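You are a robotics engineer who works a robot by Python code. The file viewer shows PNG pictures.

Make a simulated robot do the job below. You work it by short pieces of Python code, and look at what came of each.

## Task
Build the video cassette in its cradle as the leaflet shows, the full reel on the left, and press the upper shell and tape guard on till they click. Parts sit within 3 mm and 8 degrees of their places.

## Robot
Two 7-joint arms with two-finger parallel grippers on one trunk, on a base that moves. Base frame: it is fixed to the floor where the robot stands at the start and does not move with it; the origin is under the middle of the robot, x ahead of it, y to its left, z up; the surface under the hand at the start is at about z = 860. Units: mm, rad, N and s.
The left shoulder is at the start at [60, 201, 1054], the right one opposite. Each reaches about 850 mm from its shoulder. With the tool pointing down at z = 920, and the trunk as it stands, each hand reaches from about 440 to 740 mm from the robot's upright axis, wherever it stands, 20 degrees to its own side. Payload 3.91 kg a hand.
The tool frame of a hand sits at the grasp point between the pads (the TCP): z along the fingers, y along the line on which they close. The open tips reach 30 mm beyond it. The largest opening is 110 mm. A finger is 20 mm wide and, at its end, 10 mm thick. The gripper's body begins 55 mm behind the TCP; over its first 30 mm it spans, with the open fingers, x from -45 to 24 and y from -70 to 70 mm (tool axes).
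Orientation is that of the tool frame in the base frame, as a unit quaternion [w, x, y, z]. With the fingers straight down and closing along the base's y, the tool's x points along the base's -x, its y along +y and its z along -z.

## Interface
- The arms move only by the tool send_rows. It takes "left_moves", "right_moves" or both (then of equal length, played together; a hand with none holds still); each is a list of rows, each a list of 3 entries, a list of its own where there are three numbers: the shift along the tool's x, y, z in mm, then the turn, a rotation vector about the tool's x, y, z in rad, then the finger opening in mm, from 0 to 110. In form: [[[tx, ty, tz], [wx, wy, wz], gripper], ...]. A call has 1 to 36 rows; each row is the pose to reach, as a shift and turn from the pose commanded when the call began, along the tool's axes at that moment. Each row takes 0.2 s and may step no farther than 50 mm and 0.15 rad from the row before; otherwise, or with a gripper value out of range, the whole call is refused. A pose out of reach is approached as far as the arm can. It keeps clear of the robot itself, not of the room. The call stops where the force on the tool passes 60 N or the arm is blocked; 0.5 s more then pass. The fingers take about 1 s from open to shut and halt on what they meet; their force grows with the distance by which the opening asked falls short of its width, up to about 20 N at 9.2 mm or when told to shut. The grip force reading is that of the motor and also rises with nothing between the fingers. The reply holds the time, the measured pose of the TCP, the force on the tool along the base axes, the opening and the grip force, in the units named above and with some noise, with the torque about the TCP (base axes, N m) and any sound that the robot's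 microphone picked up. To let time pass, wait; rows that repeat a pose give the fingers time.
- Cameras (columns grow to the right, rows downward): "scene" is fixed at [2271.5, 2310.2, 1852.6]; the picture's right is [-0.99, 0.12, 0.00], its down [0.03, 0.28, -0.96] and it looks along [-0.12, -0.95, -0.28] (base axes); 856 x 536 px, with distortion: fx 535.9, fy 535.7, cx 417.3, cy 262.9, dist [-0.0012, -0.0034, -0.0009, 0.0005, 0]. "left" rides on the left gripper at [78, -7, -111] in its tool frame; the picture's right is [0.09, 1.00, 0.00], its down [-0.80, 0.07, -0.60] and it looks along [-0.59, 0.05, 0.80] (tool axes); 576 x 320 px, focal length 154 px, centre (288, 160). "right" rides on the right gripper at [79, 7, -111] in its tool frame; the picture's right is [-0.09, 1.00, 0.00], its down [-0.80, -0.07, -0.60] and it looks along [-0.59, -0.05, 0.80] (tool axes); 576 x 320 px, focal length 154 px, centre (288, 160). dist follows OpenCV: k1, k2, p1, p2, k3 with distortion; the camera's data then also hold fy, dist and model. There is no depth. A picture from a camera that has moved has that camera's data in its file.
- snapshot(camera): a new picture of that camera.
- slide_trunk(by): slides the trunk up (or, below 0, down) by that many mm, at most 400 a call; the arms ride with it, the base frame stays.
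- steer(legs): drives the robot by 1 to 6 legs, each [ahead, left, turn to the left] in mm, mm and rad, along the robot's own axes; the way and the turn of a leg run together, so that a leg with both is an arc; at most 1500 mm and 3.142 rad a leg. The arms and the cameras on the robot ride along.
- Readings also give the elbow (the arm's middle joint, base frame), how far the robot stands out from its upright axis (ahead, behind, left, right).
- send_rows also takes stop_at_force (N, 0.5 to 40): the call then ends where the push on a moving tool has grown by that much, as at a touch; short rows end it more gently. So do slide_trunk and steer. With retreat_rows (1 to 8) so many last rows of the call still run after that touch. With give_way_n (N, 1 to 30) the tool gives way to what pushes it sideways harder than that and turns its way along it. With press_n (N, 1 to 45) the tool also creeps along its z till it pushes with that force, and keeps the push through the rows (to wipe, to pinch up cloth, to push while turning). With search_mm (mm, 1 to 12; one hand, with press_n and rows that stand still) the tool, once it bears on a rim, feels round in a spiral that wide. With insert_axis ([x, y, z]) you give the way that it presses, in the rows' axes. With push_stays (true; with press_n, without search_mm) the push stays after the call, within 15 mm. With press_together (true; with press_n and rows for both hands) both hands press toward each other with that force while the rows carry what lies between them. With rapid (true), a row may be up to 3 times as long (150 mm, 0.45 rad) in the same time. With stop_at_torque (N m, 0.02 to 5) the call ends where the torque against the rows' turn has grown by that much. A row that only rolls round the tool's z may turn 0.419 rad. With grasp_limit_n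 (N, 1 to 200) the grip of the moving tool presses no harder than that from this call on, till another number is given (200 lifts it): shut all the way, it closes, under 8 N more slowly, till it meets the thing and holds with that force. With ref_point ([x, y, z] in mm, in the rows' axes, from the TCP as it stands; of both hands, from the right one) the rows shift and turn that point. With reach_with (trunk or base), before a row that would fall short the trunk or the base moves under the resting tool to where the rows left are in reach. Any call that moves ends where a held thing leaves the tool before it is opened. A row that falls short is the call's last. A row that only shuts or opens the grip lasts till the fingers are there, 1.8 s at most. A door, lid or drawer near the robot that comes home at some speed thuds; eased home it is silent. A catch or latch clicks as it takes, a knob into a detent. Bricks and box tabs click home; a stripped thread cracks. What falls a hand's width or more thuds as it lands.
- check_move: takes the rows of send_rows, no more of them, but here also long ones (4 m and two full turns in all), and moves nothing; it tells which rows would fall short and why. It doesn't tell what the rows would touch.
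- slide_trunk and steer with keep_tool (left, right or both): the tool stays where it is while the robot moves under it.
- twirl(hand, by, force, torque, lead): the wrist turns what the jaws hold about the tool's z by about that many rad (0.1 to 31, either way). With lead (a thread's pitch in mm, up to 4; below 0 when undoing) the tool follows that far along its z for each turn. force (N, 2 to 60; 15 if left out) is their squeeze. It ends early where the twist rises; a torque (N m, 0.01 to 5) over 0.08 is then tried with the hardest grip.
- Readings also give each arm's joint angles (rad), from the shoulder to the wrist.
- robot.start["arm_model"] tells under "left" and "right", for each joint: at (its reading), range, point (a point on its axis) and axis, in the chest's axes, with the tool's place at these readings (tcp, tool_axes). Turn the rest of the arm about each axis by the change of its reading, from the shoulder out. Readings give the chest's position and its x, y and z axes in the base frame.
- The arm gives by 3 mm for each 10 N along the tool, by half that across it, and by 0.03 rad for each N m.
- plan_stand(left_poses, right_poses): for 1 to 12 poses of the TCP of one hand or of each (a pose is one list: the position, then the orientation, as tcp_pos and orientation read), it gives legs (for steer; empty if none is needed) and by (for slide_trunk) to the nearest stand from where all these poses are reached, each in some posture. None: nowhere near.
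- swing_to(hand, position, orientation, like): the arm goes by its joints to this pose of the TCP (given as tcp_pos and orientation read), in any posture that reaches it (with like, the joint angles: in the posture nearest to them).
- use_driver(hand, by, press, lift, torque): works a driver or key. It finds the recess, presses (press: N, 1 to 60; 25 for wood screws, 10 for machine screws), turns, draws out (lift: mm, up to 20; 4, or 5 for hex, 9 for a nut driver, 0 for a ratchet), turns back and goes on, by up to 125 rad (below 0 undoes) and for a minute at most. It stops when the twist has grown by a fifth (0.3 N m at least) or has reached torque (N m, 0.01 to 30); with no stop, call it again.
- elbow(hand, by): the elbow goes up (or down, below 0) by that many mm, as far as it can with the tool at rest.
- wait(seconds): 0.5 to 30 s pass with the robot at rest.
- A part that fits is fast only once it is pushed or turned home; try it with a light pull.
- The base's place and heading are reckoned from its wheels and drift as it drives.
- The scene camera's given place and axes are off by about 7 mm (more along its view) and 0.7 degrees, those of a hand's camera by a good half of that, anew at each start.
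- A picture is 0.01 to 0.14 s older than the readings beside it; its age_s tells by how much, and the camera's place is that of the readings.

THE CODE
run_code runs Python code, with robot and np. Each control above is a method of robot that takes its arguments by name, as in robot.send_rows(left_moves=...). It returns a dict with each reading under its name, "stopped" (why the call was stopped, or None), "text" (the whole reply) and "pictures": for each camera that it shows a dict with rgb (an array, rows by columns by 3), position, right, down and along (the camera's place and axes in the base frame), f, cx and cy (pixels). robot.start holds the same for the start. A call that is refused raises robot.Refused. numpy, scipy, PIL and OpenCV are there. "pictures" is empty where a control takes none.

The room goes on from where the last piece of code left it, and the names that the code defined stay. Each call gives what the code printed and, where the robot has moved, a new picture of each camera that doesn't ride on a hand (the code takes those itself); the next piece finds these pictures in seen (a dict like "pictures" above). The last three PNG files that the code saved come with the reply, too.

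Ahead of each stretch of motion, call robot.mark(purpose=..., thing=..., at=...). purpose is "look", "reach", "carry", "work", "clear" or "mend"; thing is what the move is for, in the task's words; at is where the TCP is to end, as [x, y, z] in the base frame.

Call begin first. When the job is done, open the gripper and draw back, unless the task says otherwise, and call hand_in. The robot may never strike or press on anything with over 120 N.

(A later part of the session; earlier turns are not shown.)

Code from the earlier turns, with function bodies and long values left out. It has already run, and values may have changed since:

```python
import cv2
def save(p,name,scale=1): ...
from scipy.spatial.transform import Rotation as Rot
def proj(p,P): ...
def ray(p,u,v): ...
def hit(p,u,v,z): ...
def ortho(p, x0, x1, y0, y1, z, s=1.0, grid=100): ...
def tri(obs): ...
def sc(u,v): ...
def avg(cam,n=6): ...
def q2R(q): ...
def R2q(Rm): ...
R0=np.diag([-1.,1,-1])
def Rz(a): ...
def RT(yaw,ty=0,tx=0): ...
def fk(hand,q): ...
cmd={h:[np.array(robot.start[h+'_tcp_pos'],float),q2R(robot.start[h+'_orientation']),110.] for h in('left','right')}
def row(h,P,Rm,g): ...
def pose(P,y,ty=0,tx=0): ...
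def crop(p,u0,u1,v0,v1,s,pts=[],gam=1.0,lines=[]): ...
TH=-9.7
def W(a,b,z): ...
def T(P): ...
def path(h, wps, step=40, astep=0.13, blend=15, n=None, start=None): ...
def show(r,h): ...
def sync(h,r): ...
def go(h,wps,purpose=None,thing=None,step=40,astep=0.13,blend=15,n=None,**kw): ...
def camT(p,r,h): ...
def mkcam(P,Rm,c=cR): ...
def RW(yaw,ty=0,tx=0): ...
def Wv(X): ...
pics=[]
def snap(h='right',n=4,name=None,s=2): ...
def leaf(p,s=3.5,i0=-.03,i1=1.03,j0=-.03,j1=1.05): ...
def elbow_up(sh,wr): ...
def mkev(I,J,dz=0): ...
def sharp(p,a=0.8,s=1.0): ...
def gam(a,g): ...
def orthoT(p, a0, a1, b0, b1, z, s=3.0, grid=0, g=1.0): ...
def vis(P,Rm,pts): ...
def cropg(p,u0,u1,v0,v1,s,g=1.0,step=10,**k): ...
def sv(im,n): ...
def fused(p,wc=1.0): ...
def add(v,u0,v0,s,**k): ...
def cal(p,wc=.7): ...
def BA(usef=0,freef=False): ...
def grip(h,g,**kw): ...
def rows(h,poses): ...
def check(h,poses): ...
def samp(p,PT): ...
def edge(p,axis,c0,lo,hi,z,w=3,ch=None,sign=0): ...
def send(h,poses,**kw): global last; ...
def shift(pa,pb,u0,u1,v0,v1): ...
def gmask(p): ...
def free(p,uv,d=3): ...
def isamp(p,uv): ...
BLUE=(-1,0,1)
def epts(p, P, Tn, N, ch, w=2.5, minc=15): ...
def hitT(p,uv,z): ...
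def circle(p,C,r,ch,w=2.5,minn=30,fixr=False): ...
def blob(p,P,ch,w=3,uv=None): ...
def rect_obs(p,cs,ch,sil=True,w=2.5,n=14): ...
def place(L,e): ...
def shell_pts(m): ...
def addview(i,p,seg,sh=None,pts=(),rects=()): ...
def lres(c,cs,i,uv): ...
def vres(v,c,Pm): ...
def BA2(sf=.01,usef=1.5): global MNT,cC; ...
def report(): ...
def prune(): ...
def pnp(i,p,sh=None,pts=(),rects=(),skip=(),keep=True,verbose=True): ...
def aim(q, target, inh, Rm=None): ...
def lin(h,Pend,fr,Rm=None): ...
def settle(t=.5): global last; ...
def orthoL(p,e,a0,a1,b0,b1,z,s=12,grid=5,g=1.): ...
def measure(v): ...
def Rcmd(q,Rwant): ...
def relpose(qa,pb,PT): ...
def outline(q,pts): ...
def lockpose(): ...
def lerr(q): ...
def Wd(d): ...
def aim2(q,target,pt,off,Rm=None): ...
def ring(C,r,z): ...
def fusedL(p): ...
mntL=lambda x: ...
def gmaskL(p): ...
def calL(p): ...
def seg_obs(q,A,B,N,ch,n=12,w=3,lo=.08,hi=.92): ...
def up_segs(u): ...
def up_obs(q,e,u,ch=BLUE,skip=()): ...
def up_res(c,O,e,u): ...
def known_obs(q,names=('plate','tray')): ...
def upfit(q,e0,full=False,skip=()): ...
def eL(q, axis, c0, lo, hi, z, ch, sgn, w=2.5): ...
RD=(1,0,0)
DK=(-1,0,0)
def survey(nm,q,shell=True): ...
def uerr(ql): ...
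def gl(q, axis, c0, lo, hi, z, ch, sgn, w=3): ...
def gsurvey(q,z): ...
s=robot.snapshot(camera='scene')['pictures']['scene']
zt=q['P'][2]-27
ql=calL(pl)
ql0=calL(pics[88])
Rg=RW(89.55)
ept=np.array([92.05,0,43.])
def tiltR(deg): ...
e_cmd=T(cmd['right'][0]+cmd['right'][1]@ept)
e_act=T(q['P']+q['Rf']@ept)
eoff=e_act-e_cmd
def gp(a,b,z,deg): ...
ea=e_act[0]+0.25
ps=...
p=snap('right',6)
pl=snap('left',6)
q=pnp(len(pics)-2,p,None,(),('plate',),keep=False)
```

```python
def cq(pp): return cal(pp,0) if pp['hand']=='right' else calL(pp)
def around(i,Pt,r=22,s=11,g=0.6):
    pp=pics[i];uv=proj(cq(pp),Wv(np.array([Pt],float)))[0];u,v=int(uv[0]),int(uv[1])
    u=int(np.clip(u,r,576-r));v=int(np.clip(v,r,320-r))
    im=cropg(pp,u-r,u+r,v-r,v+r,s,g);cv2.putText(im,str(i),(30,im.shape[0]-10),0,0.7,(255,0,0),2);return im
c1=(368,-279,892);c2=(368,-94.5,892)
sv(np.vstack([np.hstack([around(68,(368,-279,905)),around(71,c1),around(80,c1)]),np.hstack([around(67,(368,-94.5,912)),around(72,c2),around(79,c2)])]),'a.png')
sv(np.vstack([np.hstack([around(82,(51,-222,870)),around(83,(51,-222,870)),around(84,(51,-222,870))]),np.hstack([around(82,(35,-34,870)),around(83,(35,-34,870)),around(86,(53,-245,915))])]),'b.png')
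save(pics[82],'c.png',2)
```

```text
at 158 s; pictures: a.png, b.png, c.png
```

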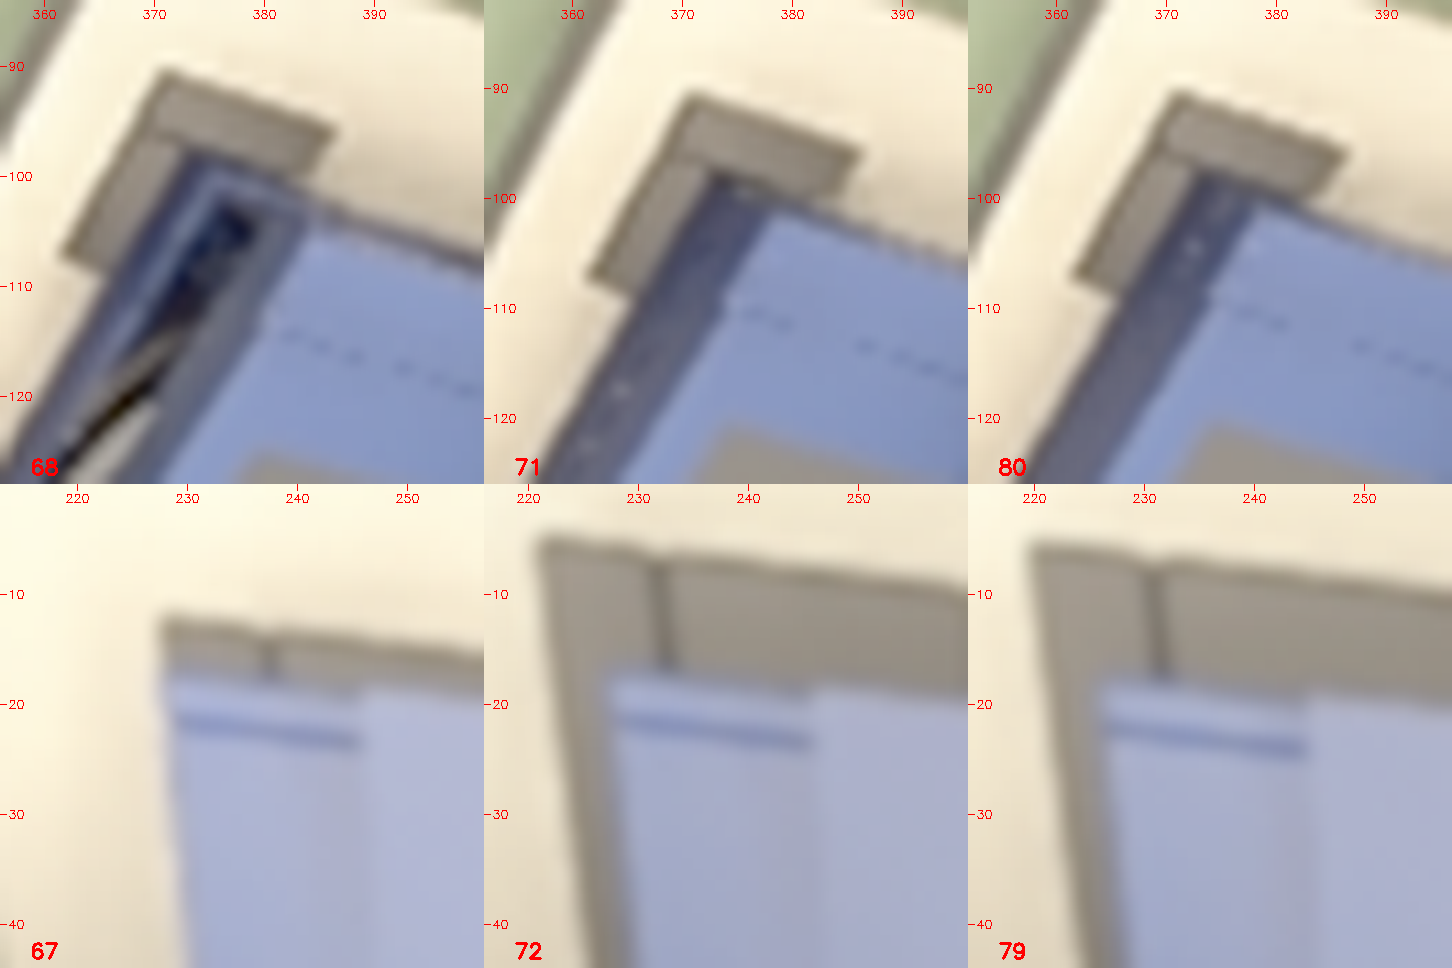

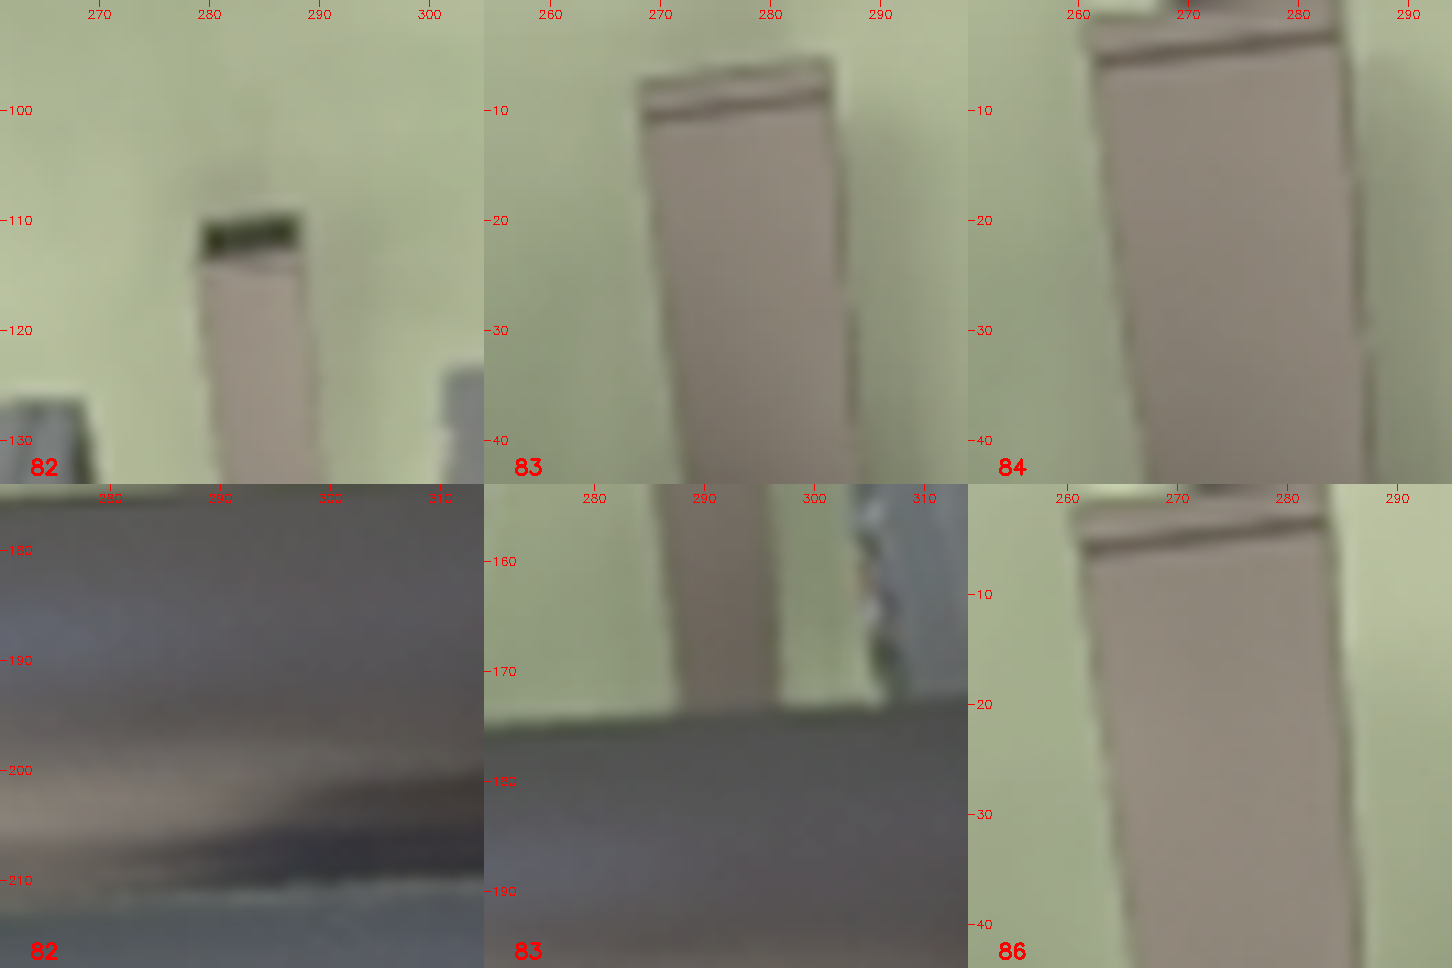

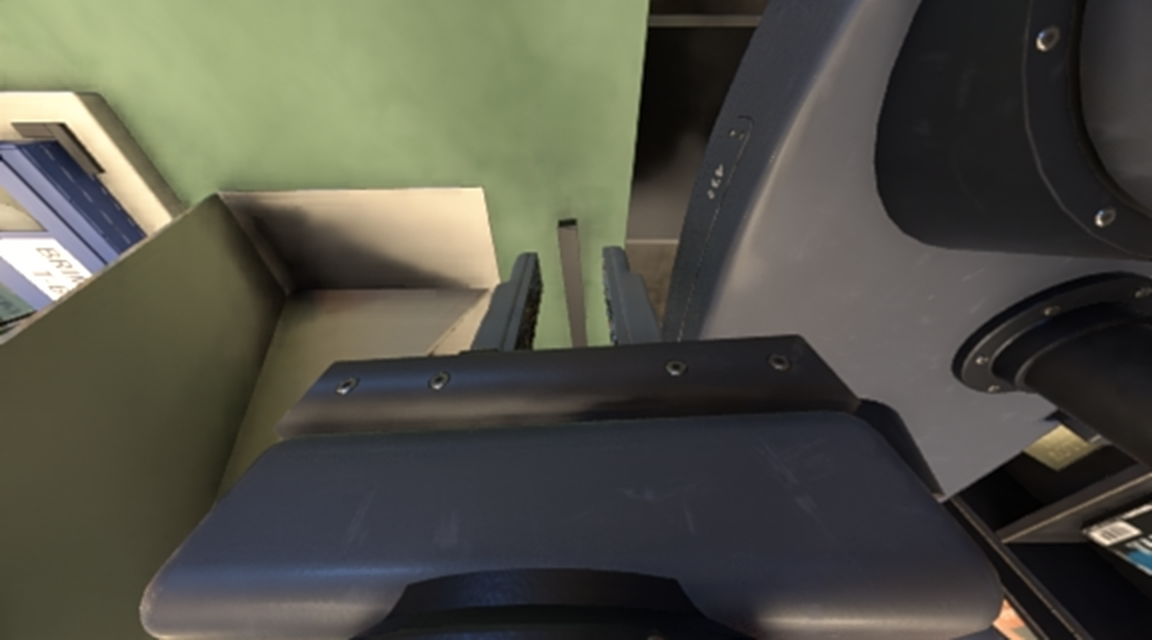

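```python
gc=np.array([[51,-222,870],[43,-128,870],[35,-34,870]],float)
for i,pp in enumerate(pics[:86]):
    try: qq=cq(pp)
    except Exception as e: qq=pp
    uv=proj(qq,Wv(gc));ins=(uv[:,0]>0)&(uv[:,0]<576)&(uv[:,1]>0)&(uv[:,1]<320)
    if ins.any(): print(i,pp['hand'],'cam',T(qq['position']).round(0),uv.round(0).tolist())
```

```text
0 right cam [ 360. -196. 1179.] [[295.0, 121.0], [262.0, 129.0], [231.0, 136.0]]
1 right cam [ 381. -321. 1151.] [[372.0, 180.0], [346.0, 201.0], [325.0, 217.0]]
2 right cam [ 304. -510. 1120.] [[358.0, 207.0], [344.0, 227.0], [334.0, 242.0]]
3 right cam [ 217. -606. 1069.] [[356.0, 235.0], [351.0, 252.0], [346.0, 265.0]]
4 right cam [ 220. -603. 1000.] [[368.0, 267.0], [359.0, 281.0], [353.0, 292.0]]
5 right cam [ 220. -603. 1000.] [[368.0, 267.0], [359.0, 281.0], [353.0, 292.0]]
6 right cam [ 224. -668. 1000.] [[369.0, 275.0], [362.0, 287.0], [357.0, 297.0]]
7 right cam [ 225. -667. 1001.] [[369.0, 274.0], [362.0, 286.0], [357.0, 296.0]]
9 right cam [ 419. -114. 1024.] [[18.0, 171.0], [-99.0, 98.0], [-356.0, -62.0]]
10 right cam [ 420. -117. 1015.] [[9.0, 177.0], [-117.0, 103.0], [-406.0, -65.0]]
11 right cam [ 421. -116. 1016.] [[11.0, 177.0], [-114.0, 104.0], [-396.0, -62.0]]
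12 right cam [ 407. -123. 1086.] [[51.0, 126.0], [-31.0, 48.0], [-191.0, -101.0]]
16 right cam [ 378. -196. 1052.] [[7.0, 101.0], [-140.0, -19.0], [-532.0, -341.0]]
23 right cam [ 381.  -33. 1054.] [[113.0, 195.0], [58.0, 151.0], [-33.0, 79.0]]
24 right cam [ 380.  -37. 1041.] [[105.0, 200.0], [44.0, 155.0], [-61.0, 77.0]]
25 right cam [ 380.  -37. 1041.] [[105.0, 200.0], [44.0, 155.0], [-61.0, 77.0]]
26 right cam [ 381.  -37. 1041.] [[104.0, 199.0], [44.0, 154.0], [-61.0, 77.0]]
27 right cam [ 381.  -37. 1041.] [[104.0, 199.0], [44.0, 154.0], [-61.0, 77.0]]
28 right cam [ 379.  -37. 1026.] [[96.0, 207.0], [30.0, 161.0], [-89.0, 80.0]]
29 right cam [ 379.  -37. 1026.] [[97.0, 207.0], [31.0, 161.0], [-87.0, 80.0]]
33 right cam [ 383. -116. 1040.] [[59.0, 162.0], [-35.0, 91.0], [-229.0, -55.0]]
34 right cam [ 382. -116. 1034.] [[54.0, 164.0], [-45.0, 92.0], [-255.0, -61.0]]
35 right cam [ 381. -117. 1033.] [[53.0, 165.0], [-48.0, 92.0], [-261.0, -63.0]]
36 right cam [ 382. -114. 1033.] [[54.0, 166.0], [-44.0, 95.0], [-252.0, -56.0]]
37 right cam [ 383. -116. 1026.] [[47.0, 169.0], [-58.0, 95.0], [-286.0, -64.0]]
38 right cam [ 383. -116. 1026.] [[48.0, 168.0], [-57.0, 95.0], [-284.0, -64.0]]
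46 right cam [ 208. -413. 1041.] [[399.0, 187.0], [386.0, 220.0], [378.0, 244.0]]
47 right cam [ 209. -413. 1010.] [[412.0, 202.0], [395.0, 236.0], [385.0, 258.0]]
48 right cam [ 209. -413. 1011.] [[411.0, 201.0], [395.0, 235.0], [384.0, 257.0]]
49 right cam [ 234. -413. 1060.] [[407.0, 177.0], [394.0, 211.0], [384.0, 234.0]]
50 right cam [ 405. -303. 1048.] [[610.0, 104.0], [543.0, 168.0], [501.0, 207.0]]
51 right cam [ 406. -304. 1027.] [[644.0, 110.0], [562.0, 177.0], [515.0, 217.0]]
52 right cam [ 406. -302. 1026.] [[648.0, 108.0], [565.0, 177.0], [516.0, 217.0]]
53 right cam [  74. -445. 1037.] [[312.0, 205.0], [316.0, 233.0], [318.0, 253.0]]
54 right cam [  72. -446. 1012.] [[313.0, 219.0], [317.0, 246.0], [319.0, 265.0]]
55 right cam [  72. -446. 1012.] [[313.0, 219.0], [317.0, 246.0], [319.0, 265.0]]
56 right cam [ 406. -212. 1051.] [[736.0, -15.0], [610.0, 105.0], [544.0, 168.0]]
57 right cam [ 406. -214. 1026.] [[818.0, -24.0], [648.0, 113.0], [566.0, 179.0]]
58 right cam [ 406. -212. 1026.] [[825.0, -29.0], [651.0, 111.0], [568.0, 179.0]]
59 right cam [ 403. -255. 1087.] [[597.0, 50.0], [534.0, 126.0], [495.0, 173.0]]
61 left cam [  57.   38. 1339.] [[176.0, 32.0], [217.0, 31.0], [257.0, 31.0]]
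63 left cam [ 342.  171. 1140.] [[79.0, 158.0], [63.0, 120.0], [40.0, 66.0]]
64 left cam [ 393.  200. 1075.] [[142.0, 235.0], [117.0, 213.0], [83.0, 182.0]]
65 left cam [ 398.  200. 1004.] [[130.0, 269.0], [97.0, 250.0], [49.0, 223.0]]
66 left cam [ 398.  200. 1005.] [[130.0, 269.0], [98.0, 250.0], [50.0, 222.0]]
82 right cam [  44. -302. 1094.] [[284.0, 113.0], [289.0, 163.0], [293.0, 197.0]]
83 right cam [  42. -198. 1049.] [[277.0, 9.0], [287.0, 117.0], [293.0, 175.0]]
84 right cam [  41. -201. 1010.] [[273.0, 4.0], [286.0, 135.0], [292.0, 197.0]]
85 right cam [  41. -200. 1011.] [[273.0, 4.0], [286.0, 135.0], [292.0, 196.0]]
at 158 s; pictures: none, as the robot has not moved
```

```python
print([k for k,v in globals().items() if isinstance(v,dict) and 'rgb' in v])
sv(np.vstack([np.hstack([around(0,gc[1],44,6,0.8),around(61,gc[1],44,6,0.8),around(63,gc[2],44,6,0.8)]),np.hstack([around(1,gc[0],22,12,0.8),around(49,gc[0],22,12,0.8),around(64,gc[2],22,12,0.8)])]),'a.png')
st=robot.start['pictures']
sv(np.vstack([cv2.resize(st[h]['rgb'],None,fx=2,fy=2,interpolation=cv2.INTER_CUBIC) for h in ('left','right')]),'b.png')
for h in ('left','right'): print(h,T(st[h]['position']).round(0),proj(st[h],Wv(gc)).round(0))
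sv(cropg(pics[88],10,140,0,55,11,0.9),'c.png')
```

```text
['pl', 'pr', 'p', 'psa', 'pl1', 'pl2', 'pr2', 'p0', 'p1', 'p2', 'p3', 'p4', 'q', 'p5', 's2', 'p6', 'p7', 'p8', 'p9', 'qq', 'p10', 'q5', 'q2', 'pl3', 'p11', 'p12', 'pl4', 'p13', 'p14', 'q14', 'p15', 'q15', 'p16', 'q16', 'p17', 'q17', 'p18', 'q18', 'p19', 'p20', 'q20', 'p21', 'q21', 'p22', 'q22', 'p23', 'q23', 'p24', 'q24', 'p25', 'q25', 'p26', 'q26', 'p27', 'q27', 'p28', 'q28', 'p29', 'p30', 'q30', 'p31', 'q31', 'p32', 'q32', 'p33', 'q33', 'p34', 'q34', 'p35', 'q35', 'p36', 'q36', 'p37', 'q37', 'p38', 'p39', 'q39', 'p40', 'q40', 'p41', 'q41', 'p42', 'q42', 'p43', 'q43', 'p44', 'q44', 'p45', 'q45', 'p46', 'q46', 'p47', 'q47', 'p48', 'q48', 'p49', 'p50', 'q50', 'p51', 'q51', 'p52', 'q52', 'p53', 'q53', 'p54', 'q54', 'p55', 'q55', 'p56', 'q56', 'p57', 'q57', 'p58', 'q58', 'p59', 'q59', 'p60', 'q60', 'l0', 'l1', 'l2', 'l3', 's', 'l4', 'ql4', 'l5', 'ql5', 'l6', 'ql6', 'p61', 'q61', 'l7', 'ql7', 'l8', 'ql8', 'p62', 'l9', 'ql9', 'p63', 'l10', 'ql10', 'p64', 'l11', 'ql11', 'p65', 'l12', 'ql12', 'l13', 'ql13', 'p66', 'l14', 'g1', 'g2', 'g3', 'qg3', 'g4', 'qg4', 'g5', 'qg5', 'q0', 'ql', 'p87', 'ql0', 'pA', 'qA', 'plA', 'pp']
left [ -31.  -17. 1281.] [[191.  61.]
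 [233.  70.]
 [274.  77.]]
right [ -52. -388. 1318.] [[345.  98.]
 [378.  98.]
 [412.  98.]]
at 158 s; pictures: a.png, b.png, c.png
```

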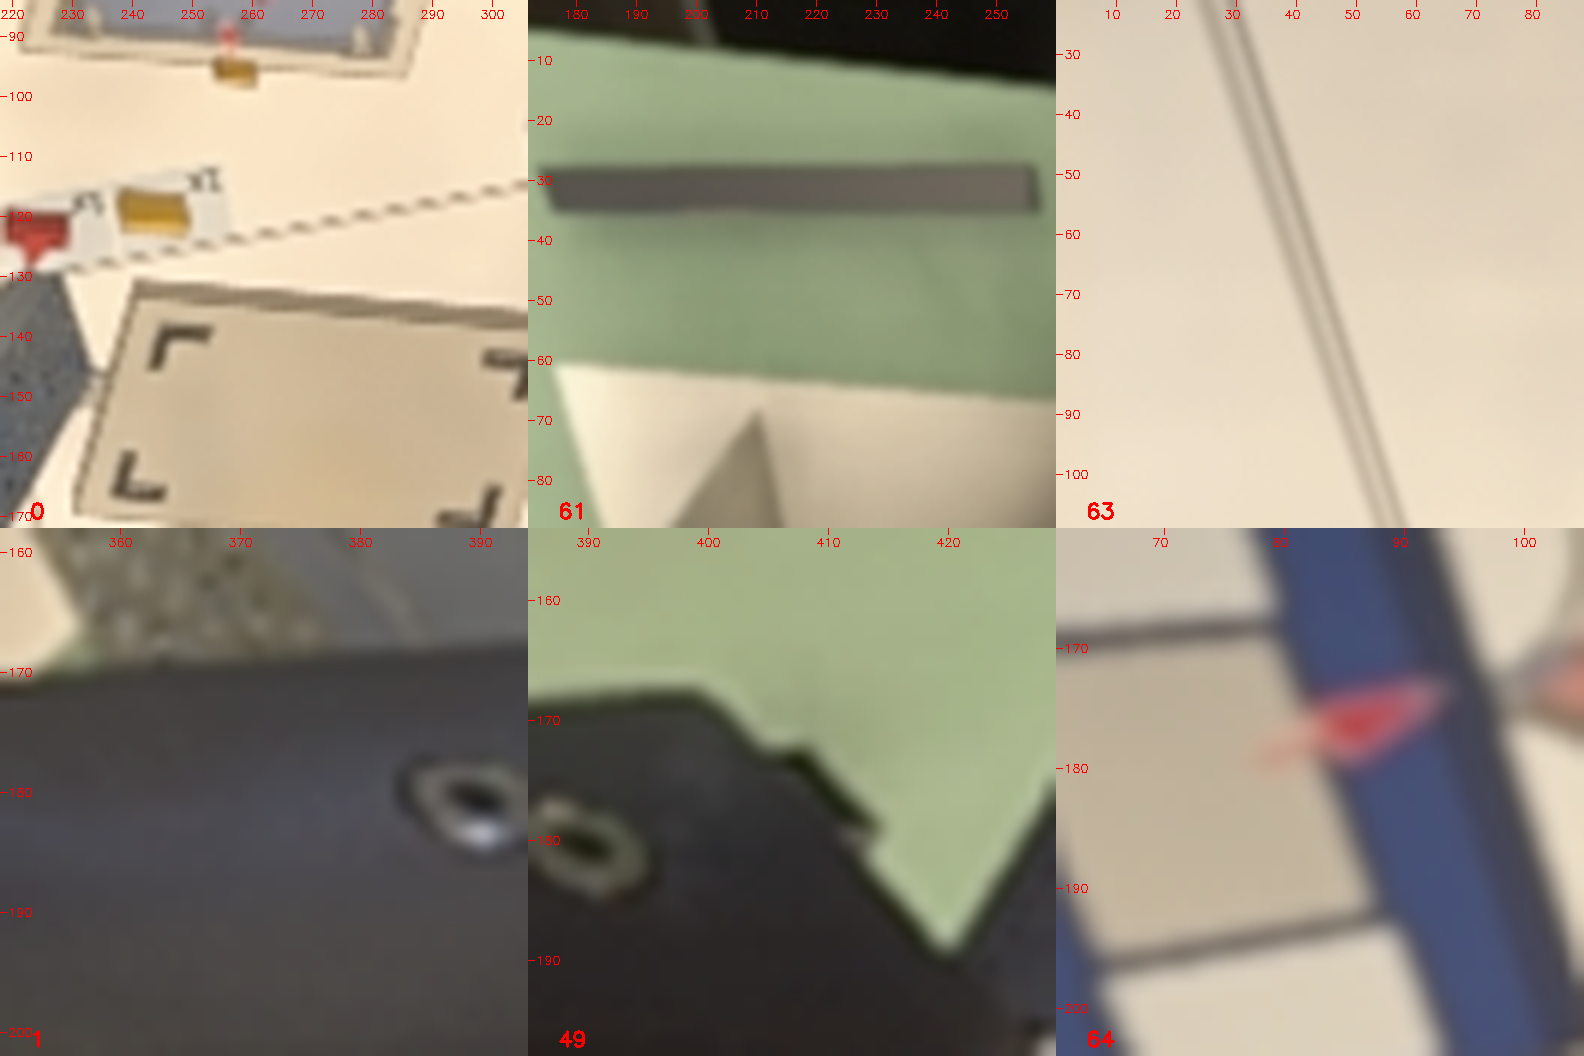

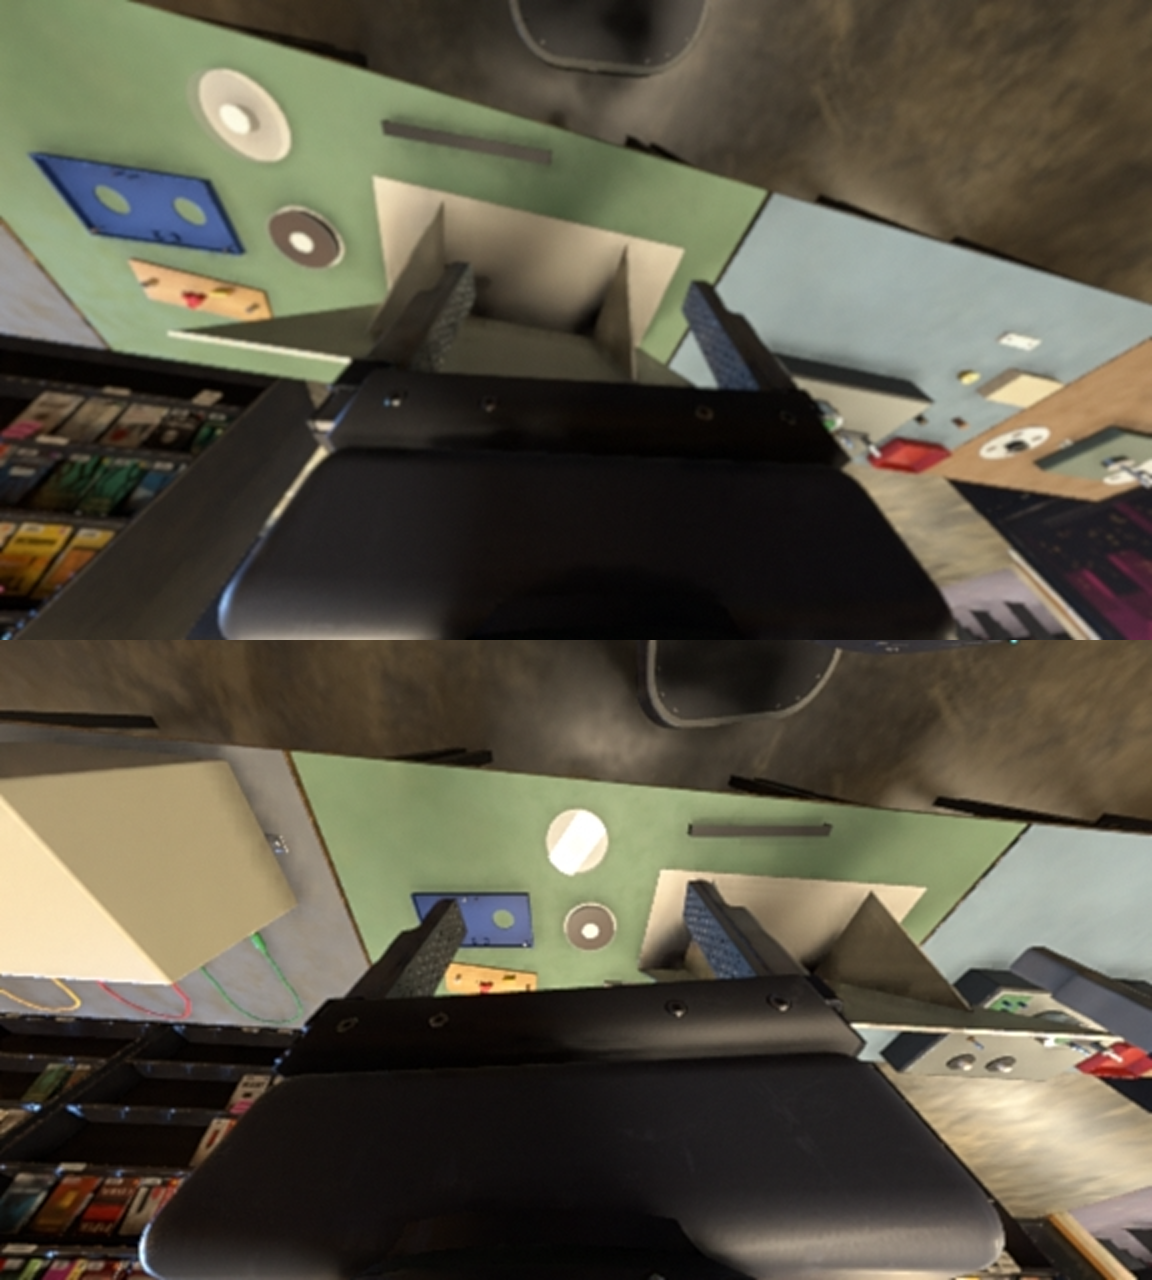

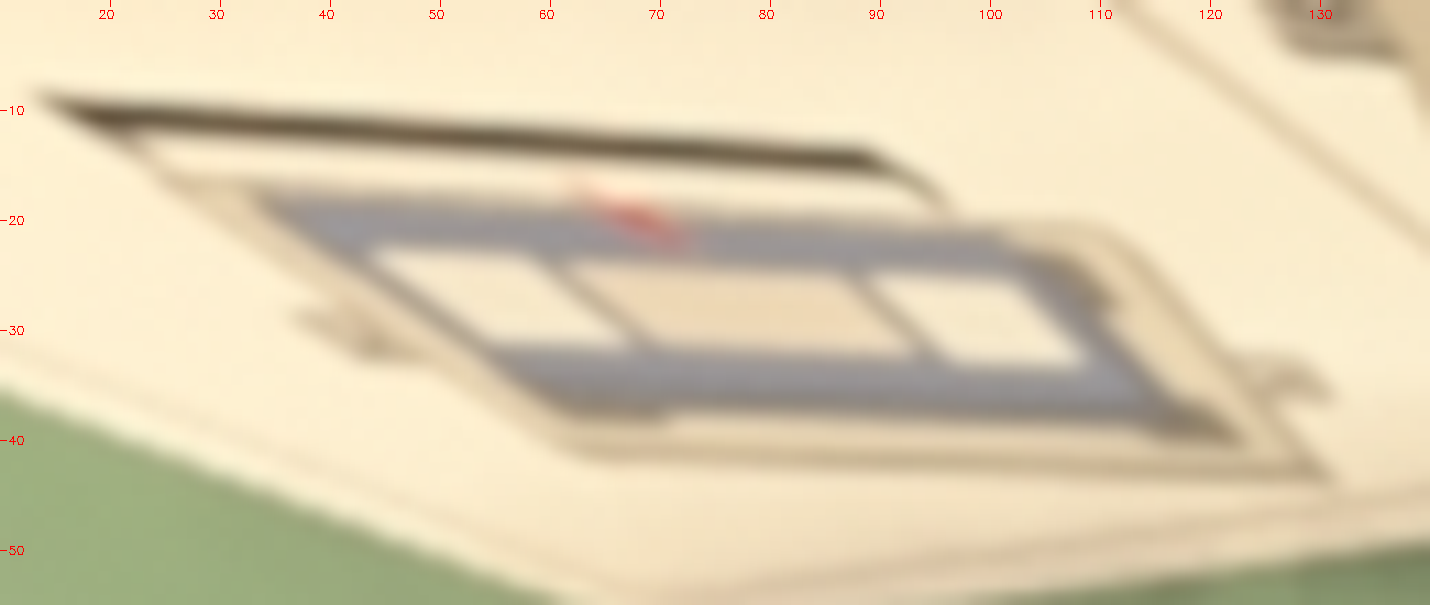

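```python
sN=avg('scene',16)
uv=proj(sN,Wv(np.array([[373,-95,905.],[373,-280,905]])));print(uv)
im1=cropg(sN,622,672,270,310,16,0.6);im2=cropg(s,622,672,270,310,16,0.6)
sv(np.hstack([im1,im2]),'a.png')
sv(np.hstack([cropg(pics[49],392,428,160,196,20,0.5),cropg(pics[53],392,428,160,196,20,0.5)]),'b.png')
q49_=cq(pics[49])
G=lambda y,x,z:np.array([43.4,-128.4,0])+Rz(4.85)@np.array([y,x,z])
print(proj(q49_,Wv(np.array([G(7.5,-94,858.4),G(7.5,-94,874.4),G(-7.5,-94,858.4),G(-7.5,-94,874.4),G(7.5,-70,858.4)]))).round(1))
sv(cropg(p,360,410,115,175,16,0.6),'c.png')
```

```text
[[656.67215261 292.43140675]
 [644.23284627 281.60510803]]
[[398.1 172.4]
 [403.7 178.9]
 [407.4 171.4]
 [413.4 177.8]
 [394.8 182.3]]
at 158 s; pictures: a.png, b.png, c.png
```

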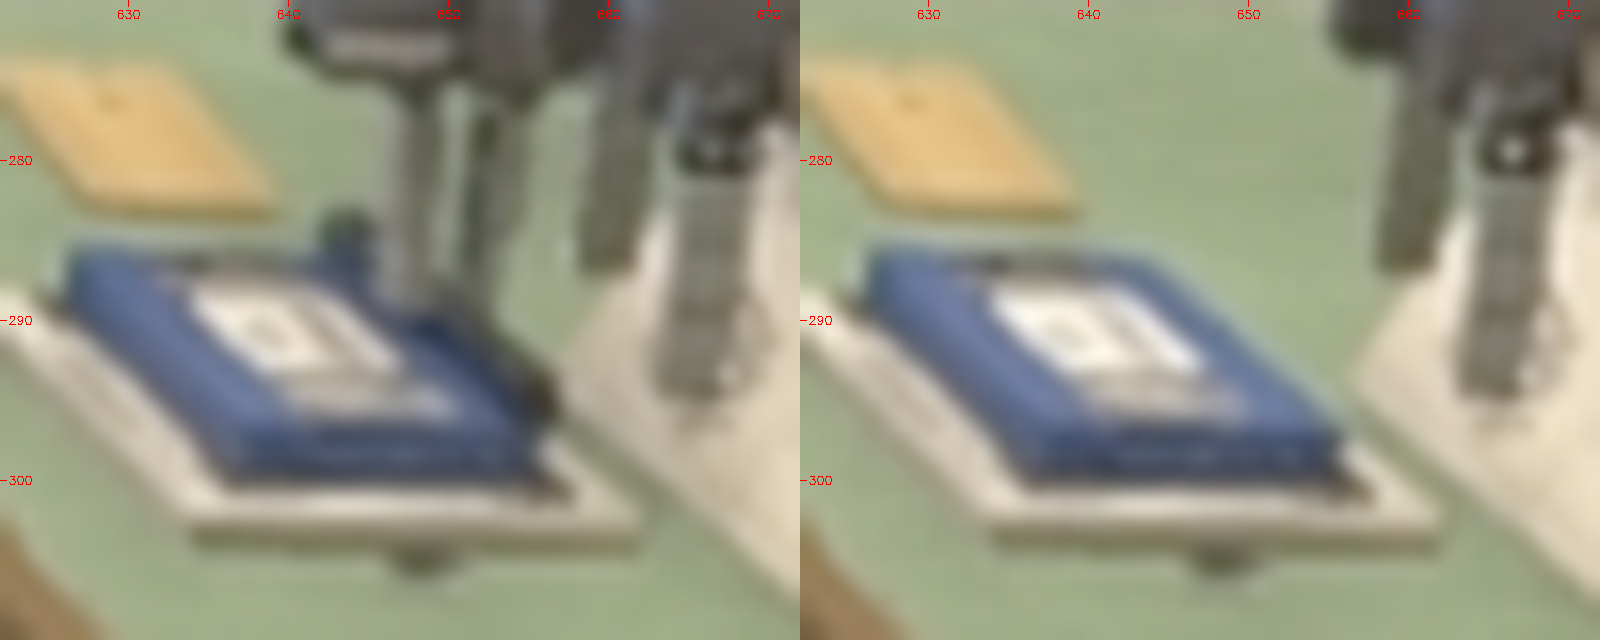

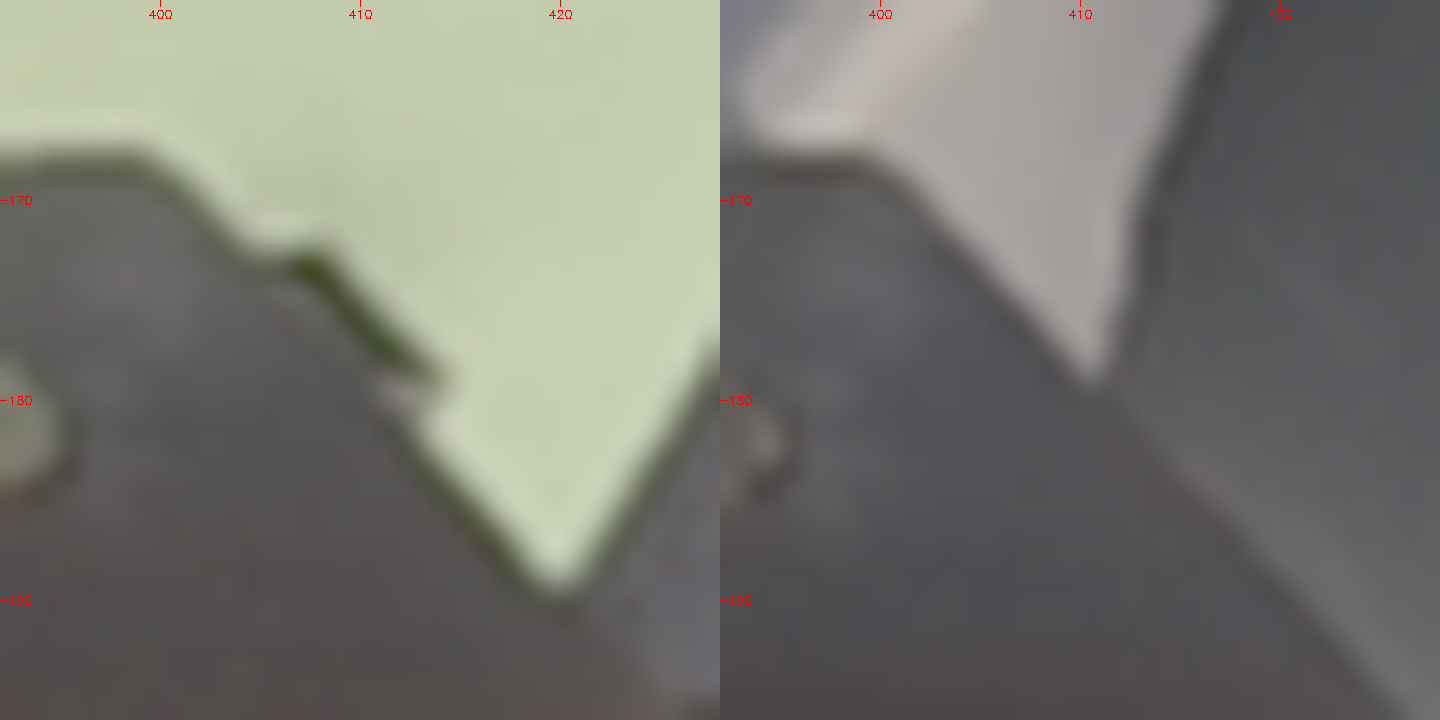

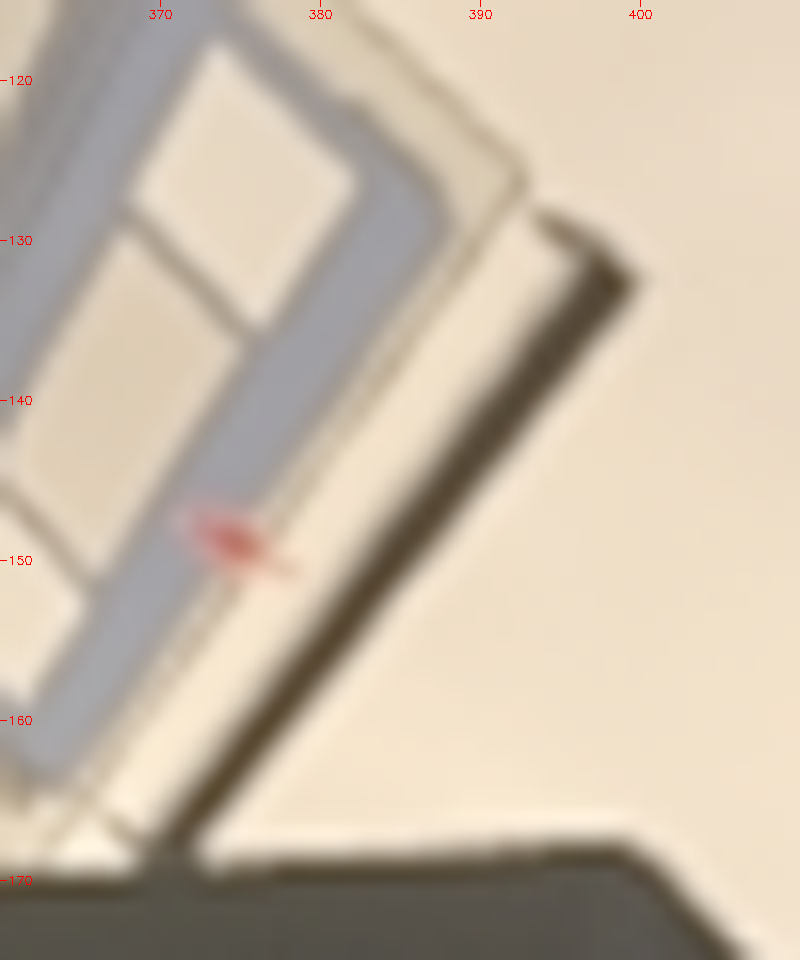

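```python
ims=[cropg(pics[i],100,205,82,122,14,0.8) for i in (88,90,92)]
sv(np.vstack(ims),'a.png')
# profiles across the back edge, averaged along b
for i,zz in ((88,894.5),(90,894.5),(92,894.5)):
    qq=calL(pics[i]);A=np.arange(352,384,1.0);B=np.arange(-165,-118,1.0)
    P=Wv(np.stack(np.broadcast_arrays(A[:,None],B[None,:],zz),-1))
    pr_=isamp(pics[i],proj(qq,P)).mean(1)
    print(i);print('\n'.join('%.0f %s'%(a,c.round(0)) for a,c in zip(A,pr_) if a<372))
sv(np.vstack([cropg(st['right'],335,425,85,110,16,0.9),cropg(st['left'],188,278,52,92,16,0.9)]),'b.png')
```

```text
88
352 [204. 186. 155.]
353 [198. 181. 150.]
354 [193. 177. 146.]
355 [189. 173. 144.]
356 [186. 171. 143.]
357 [182. 168. 142.]
358 [169. 156. 136.]
359 [143. 133. 121.]
360 [114. 107. 106.]
361 [ 94.  93. 104.]
362 [ 86.  90. 114.]
363 [ 81.  92. 129.]
364 [ 79.  95. 143.]
365 [ 78.  98. 152.]
366 [ 77.  99. 156.]
367 [ 76.  98. 156.]
368 [ 76.  98. 156.]
369 [ 76.  97. 155.]
370 [ 75.  96. 153.]
371 [ 75.  96. 152.]
90
352 [151. 138. 112.]
353 [148. 135. 109.]
354 [146. 133. 107.]
355 [144. 131. 106.]
356 [142. 129. 106.]
357 [139. 127. 106.]
358 [128. 118. 102.]
359 [109. 101.  92.]
360 [89. 84. 82.]
361 [78. 74. 78.]
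362 [72. 70. 75.]
363 [66. 63. 68.]
364 [61. 58. 60.]
365 [61. 57. 57.]
366 [62. 58. 56.]
367 [63. 59. 55.]
368 [63. 59. 55.]
369 [64. 60. 55.]
370 [64. 60. 56.]
371 [65. 60. 56.]
92
352 [156. 142. 115.]
353 [153. 139. 113.]
354 [151. 137. 111.]
355 [149. 136. 111.]
356 [149. 136. 111.]
357 [145. 133. 111.]
358 [134. 123. 107.]
359 [113. 104.  95.]
360 [92. 86. 84.]
361 [80. 77. 81.]
362 [73. 70. 78.]
363 [62. 60. 68.]
364 [54. 52. 58.]
365 [54. 52. 54.]
366 [59. 55. 55.]
367 [61. 58. 55.]
368 [63. 59. 55.]
369 [63. 59. 55.]
370 [63. 59. 55.]
371 [64. 59. 56.]
at 158 s; pictures: a.png, b.png
```

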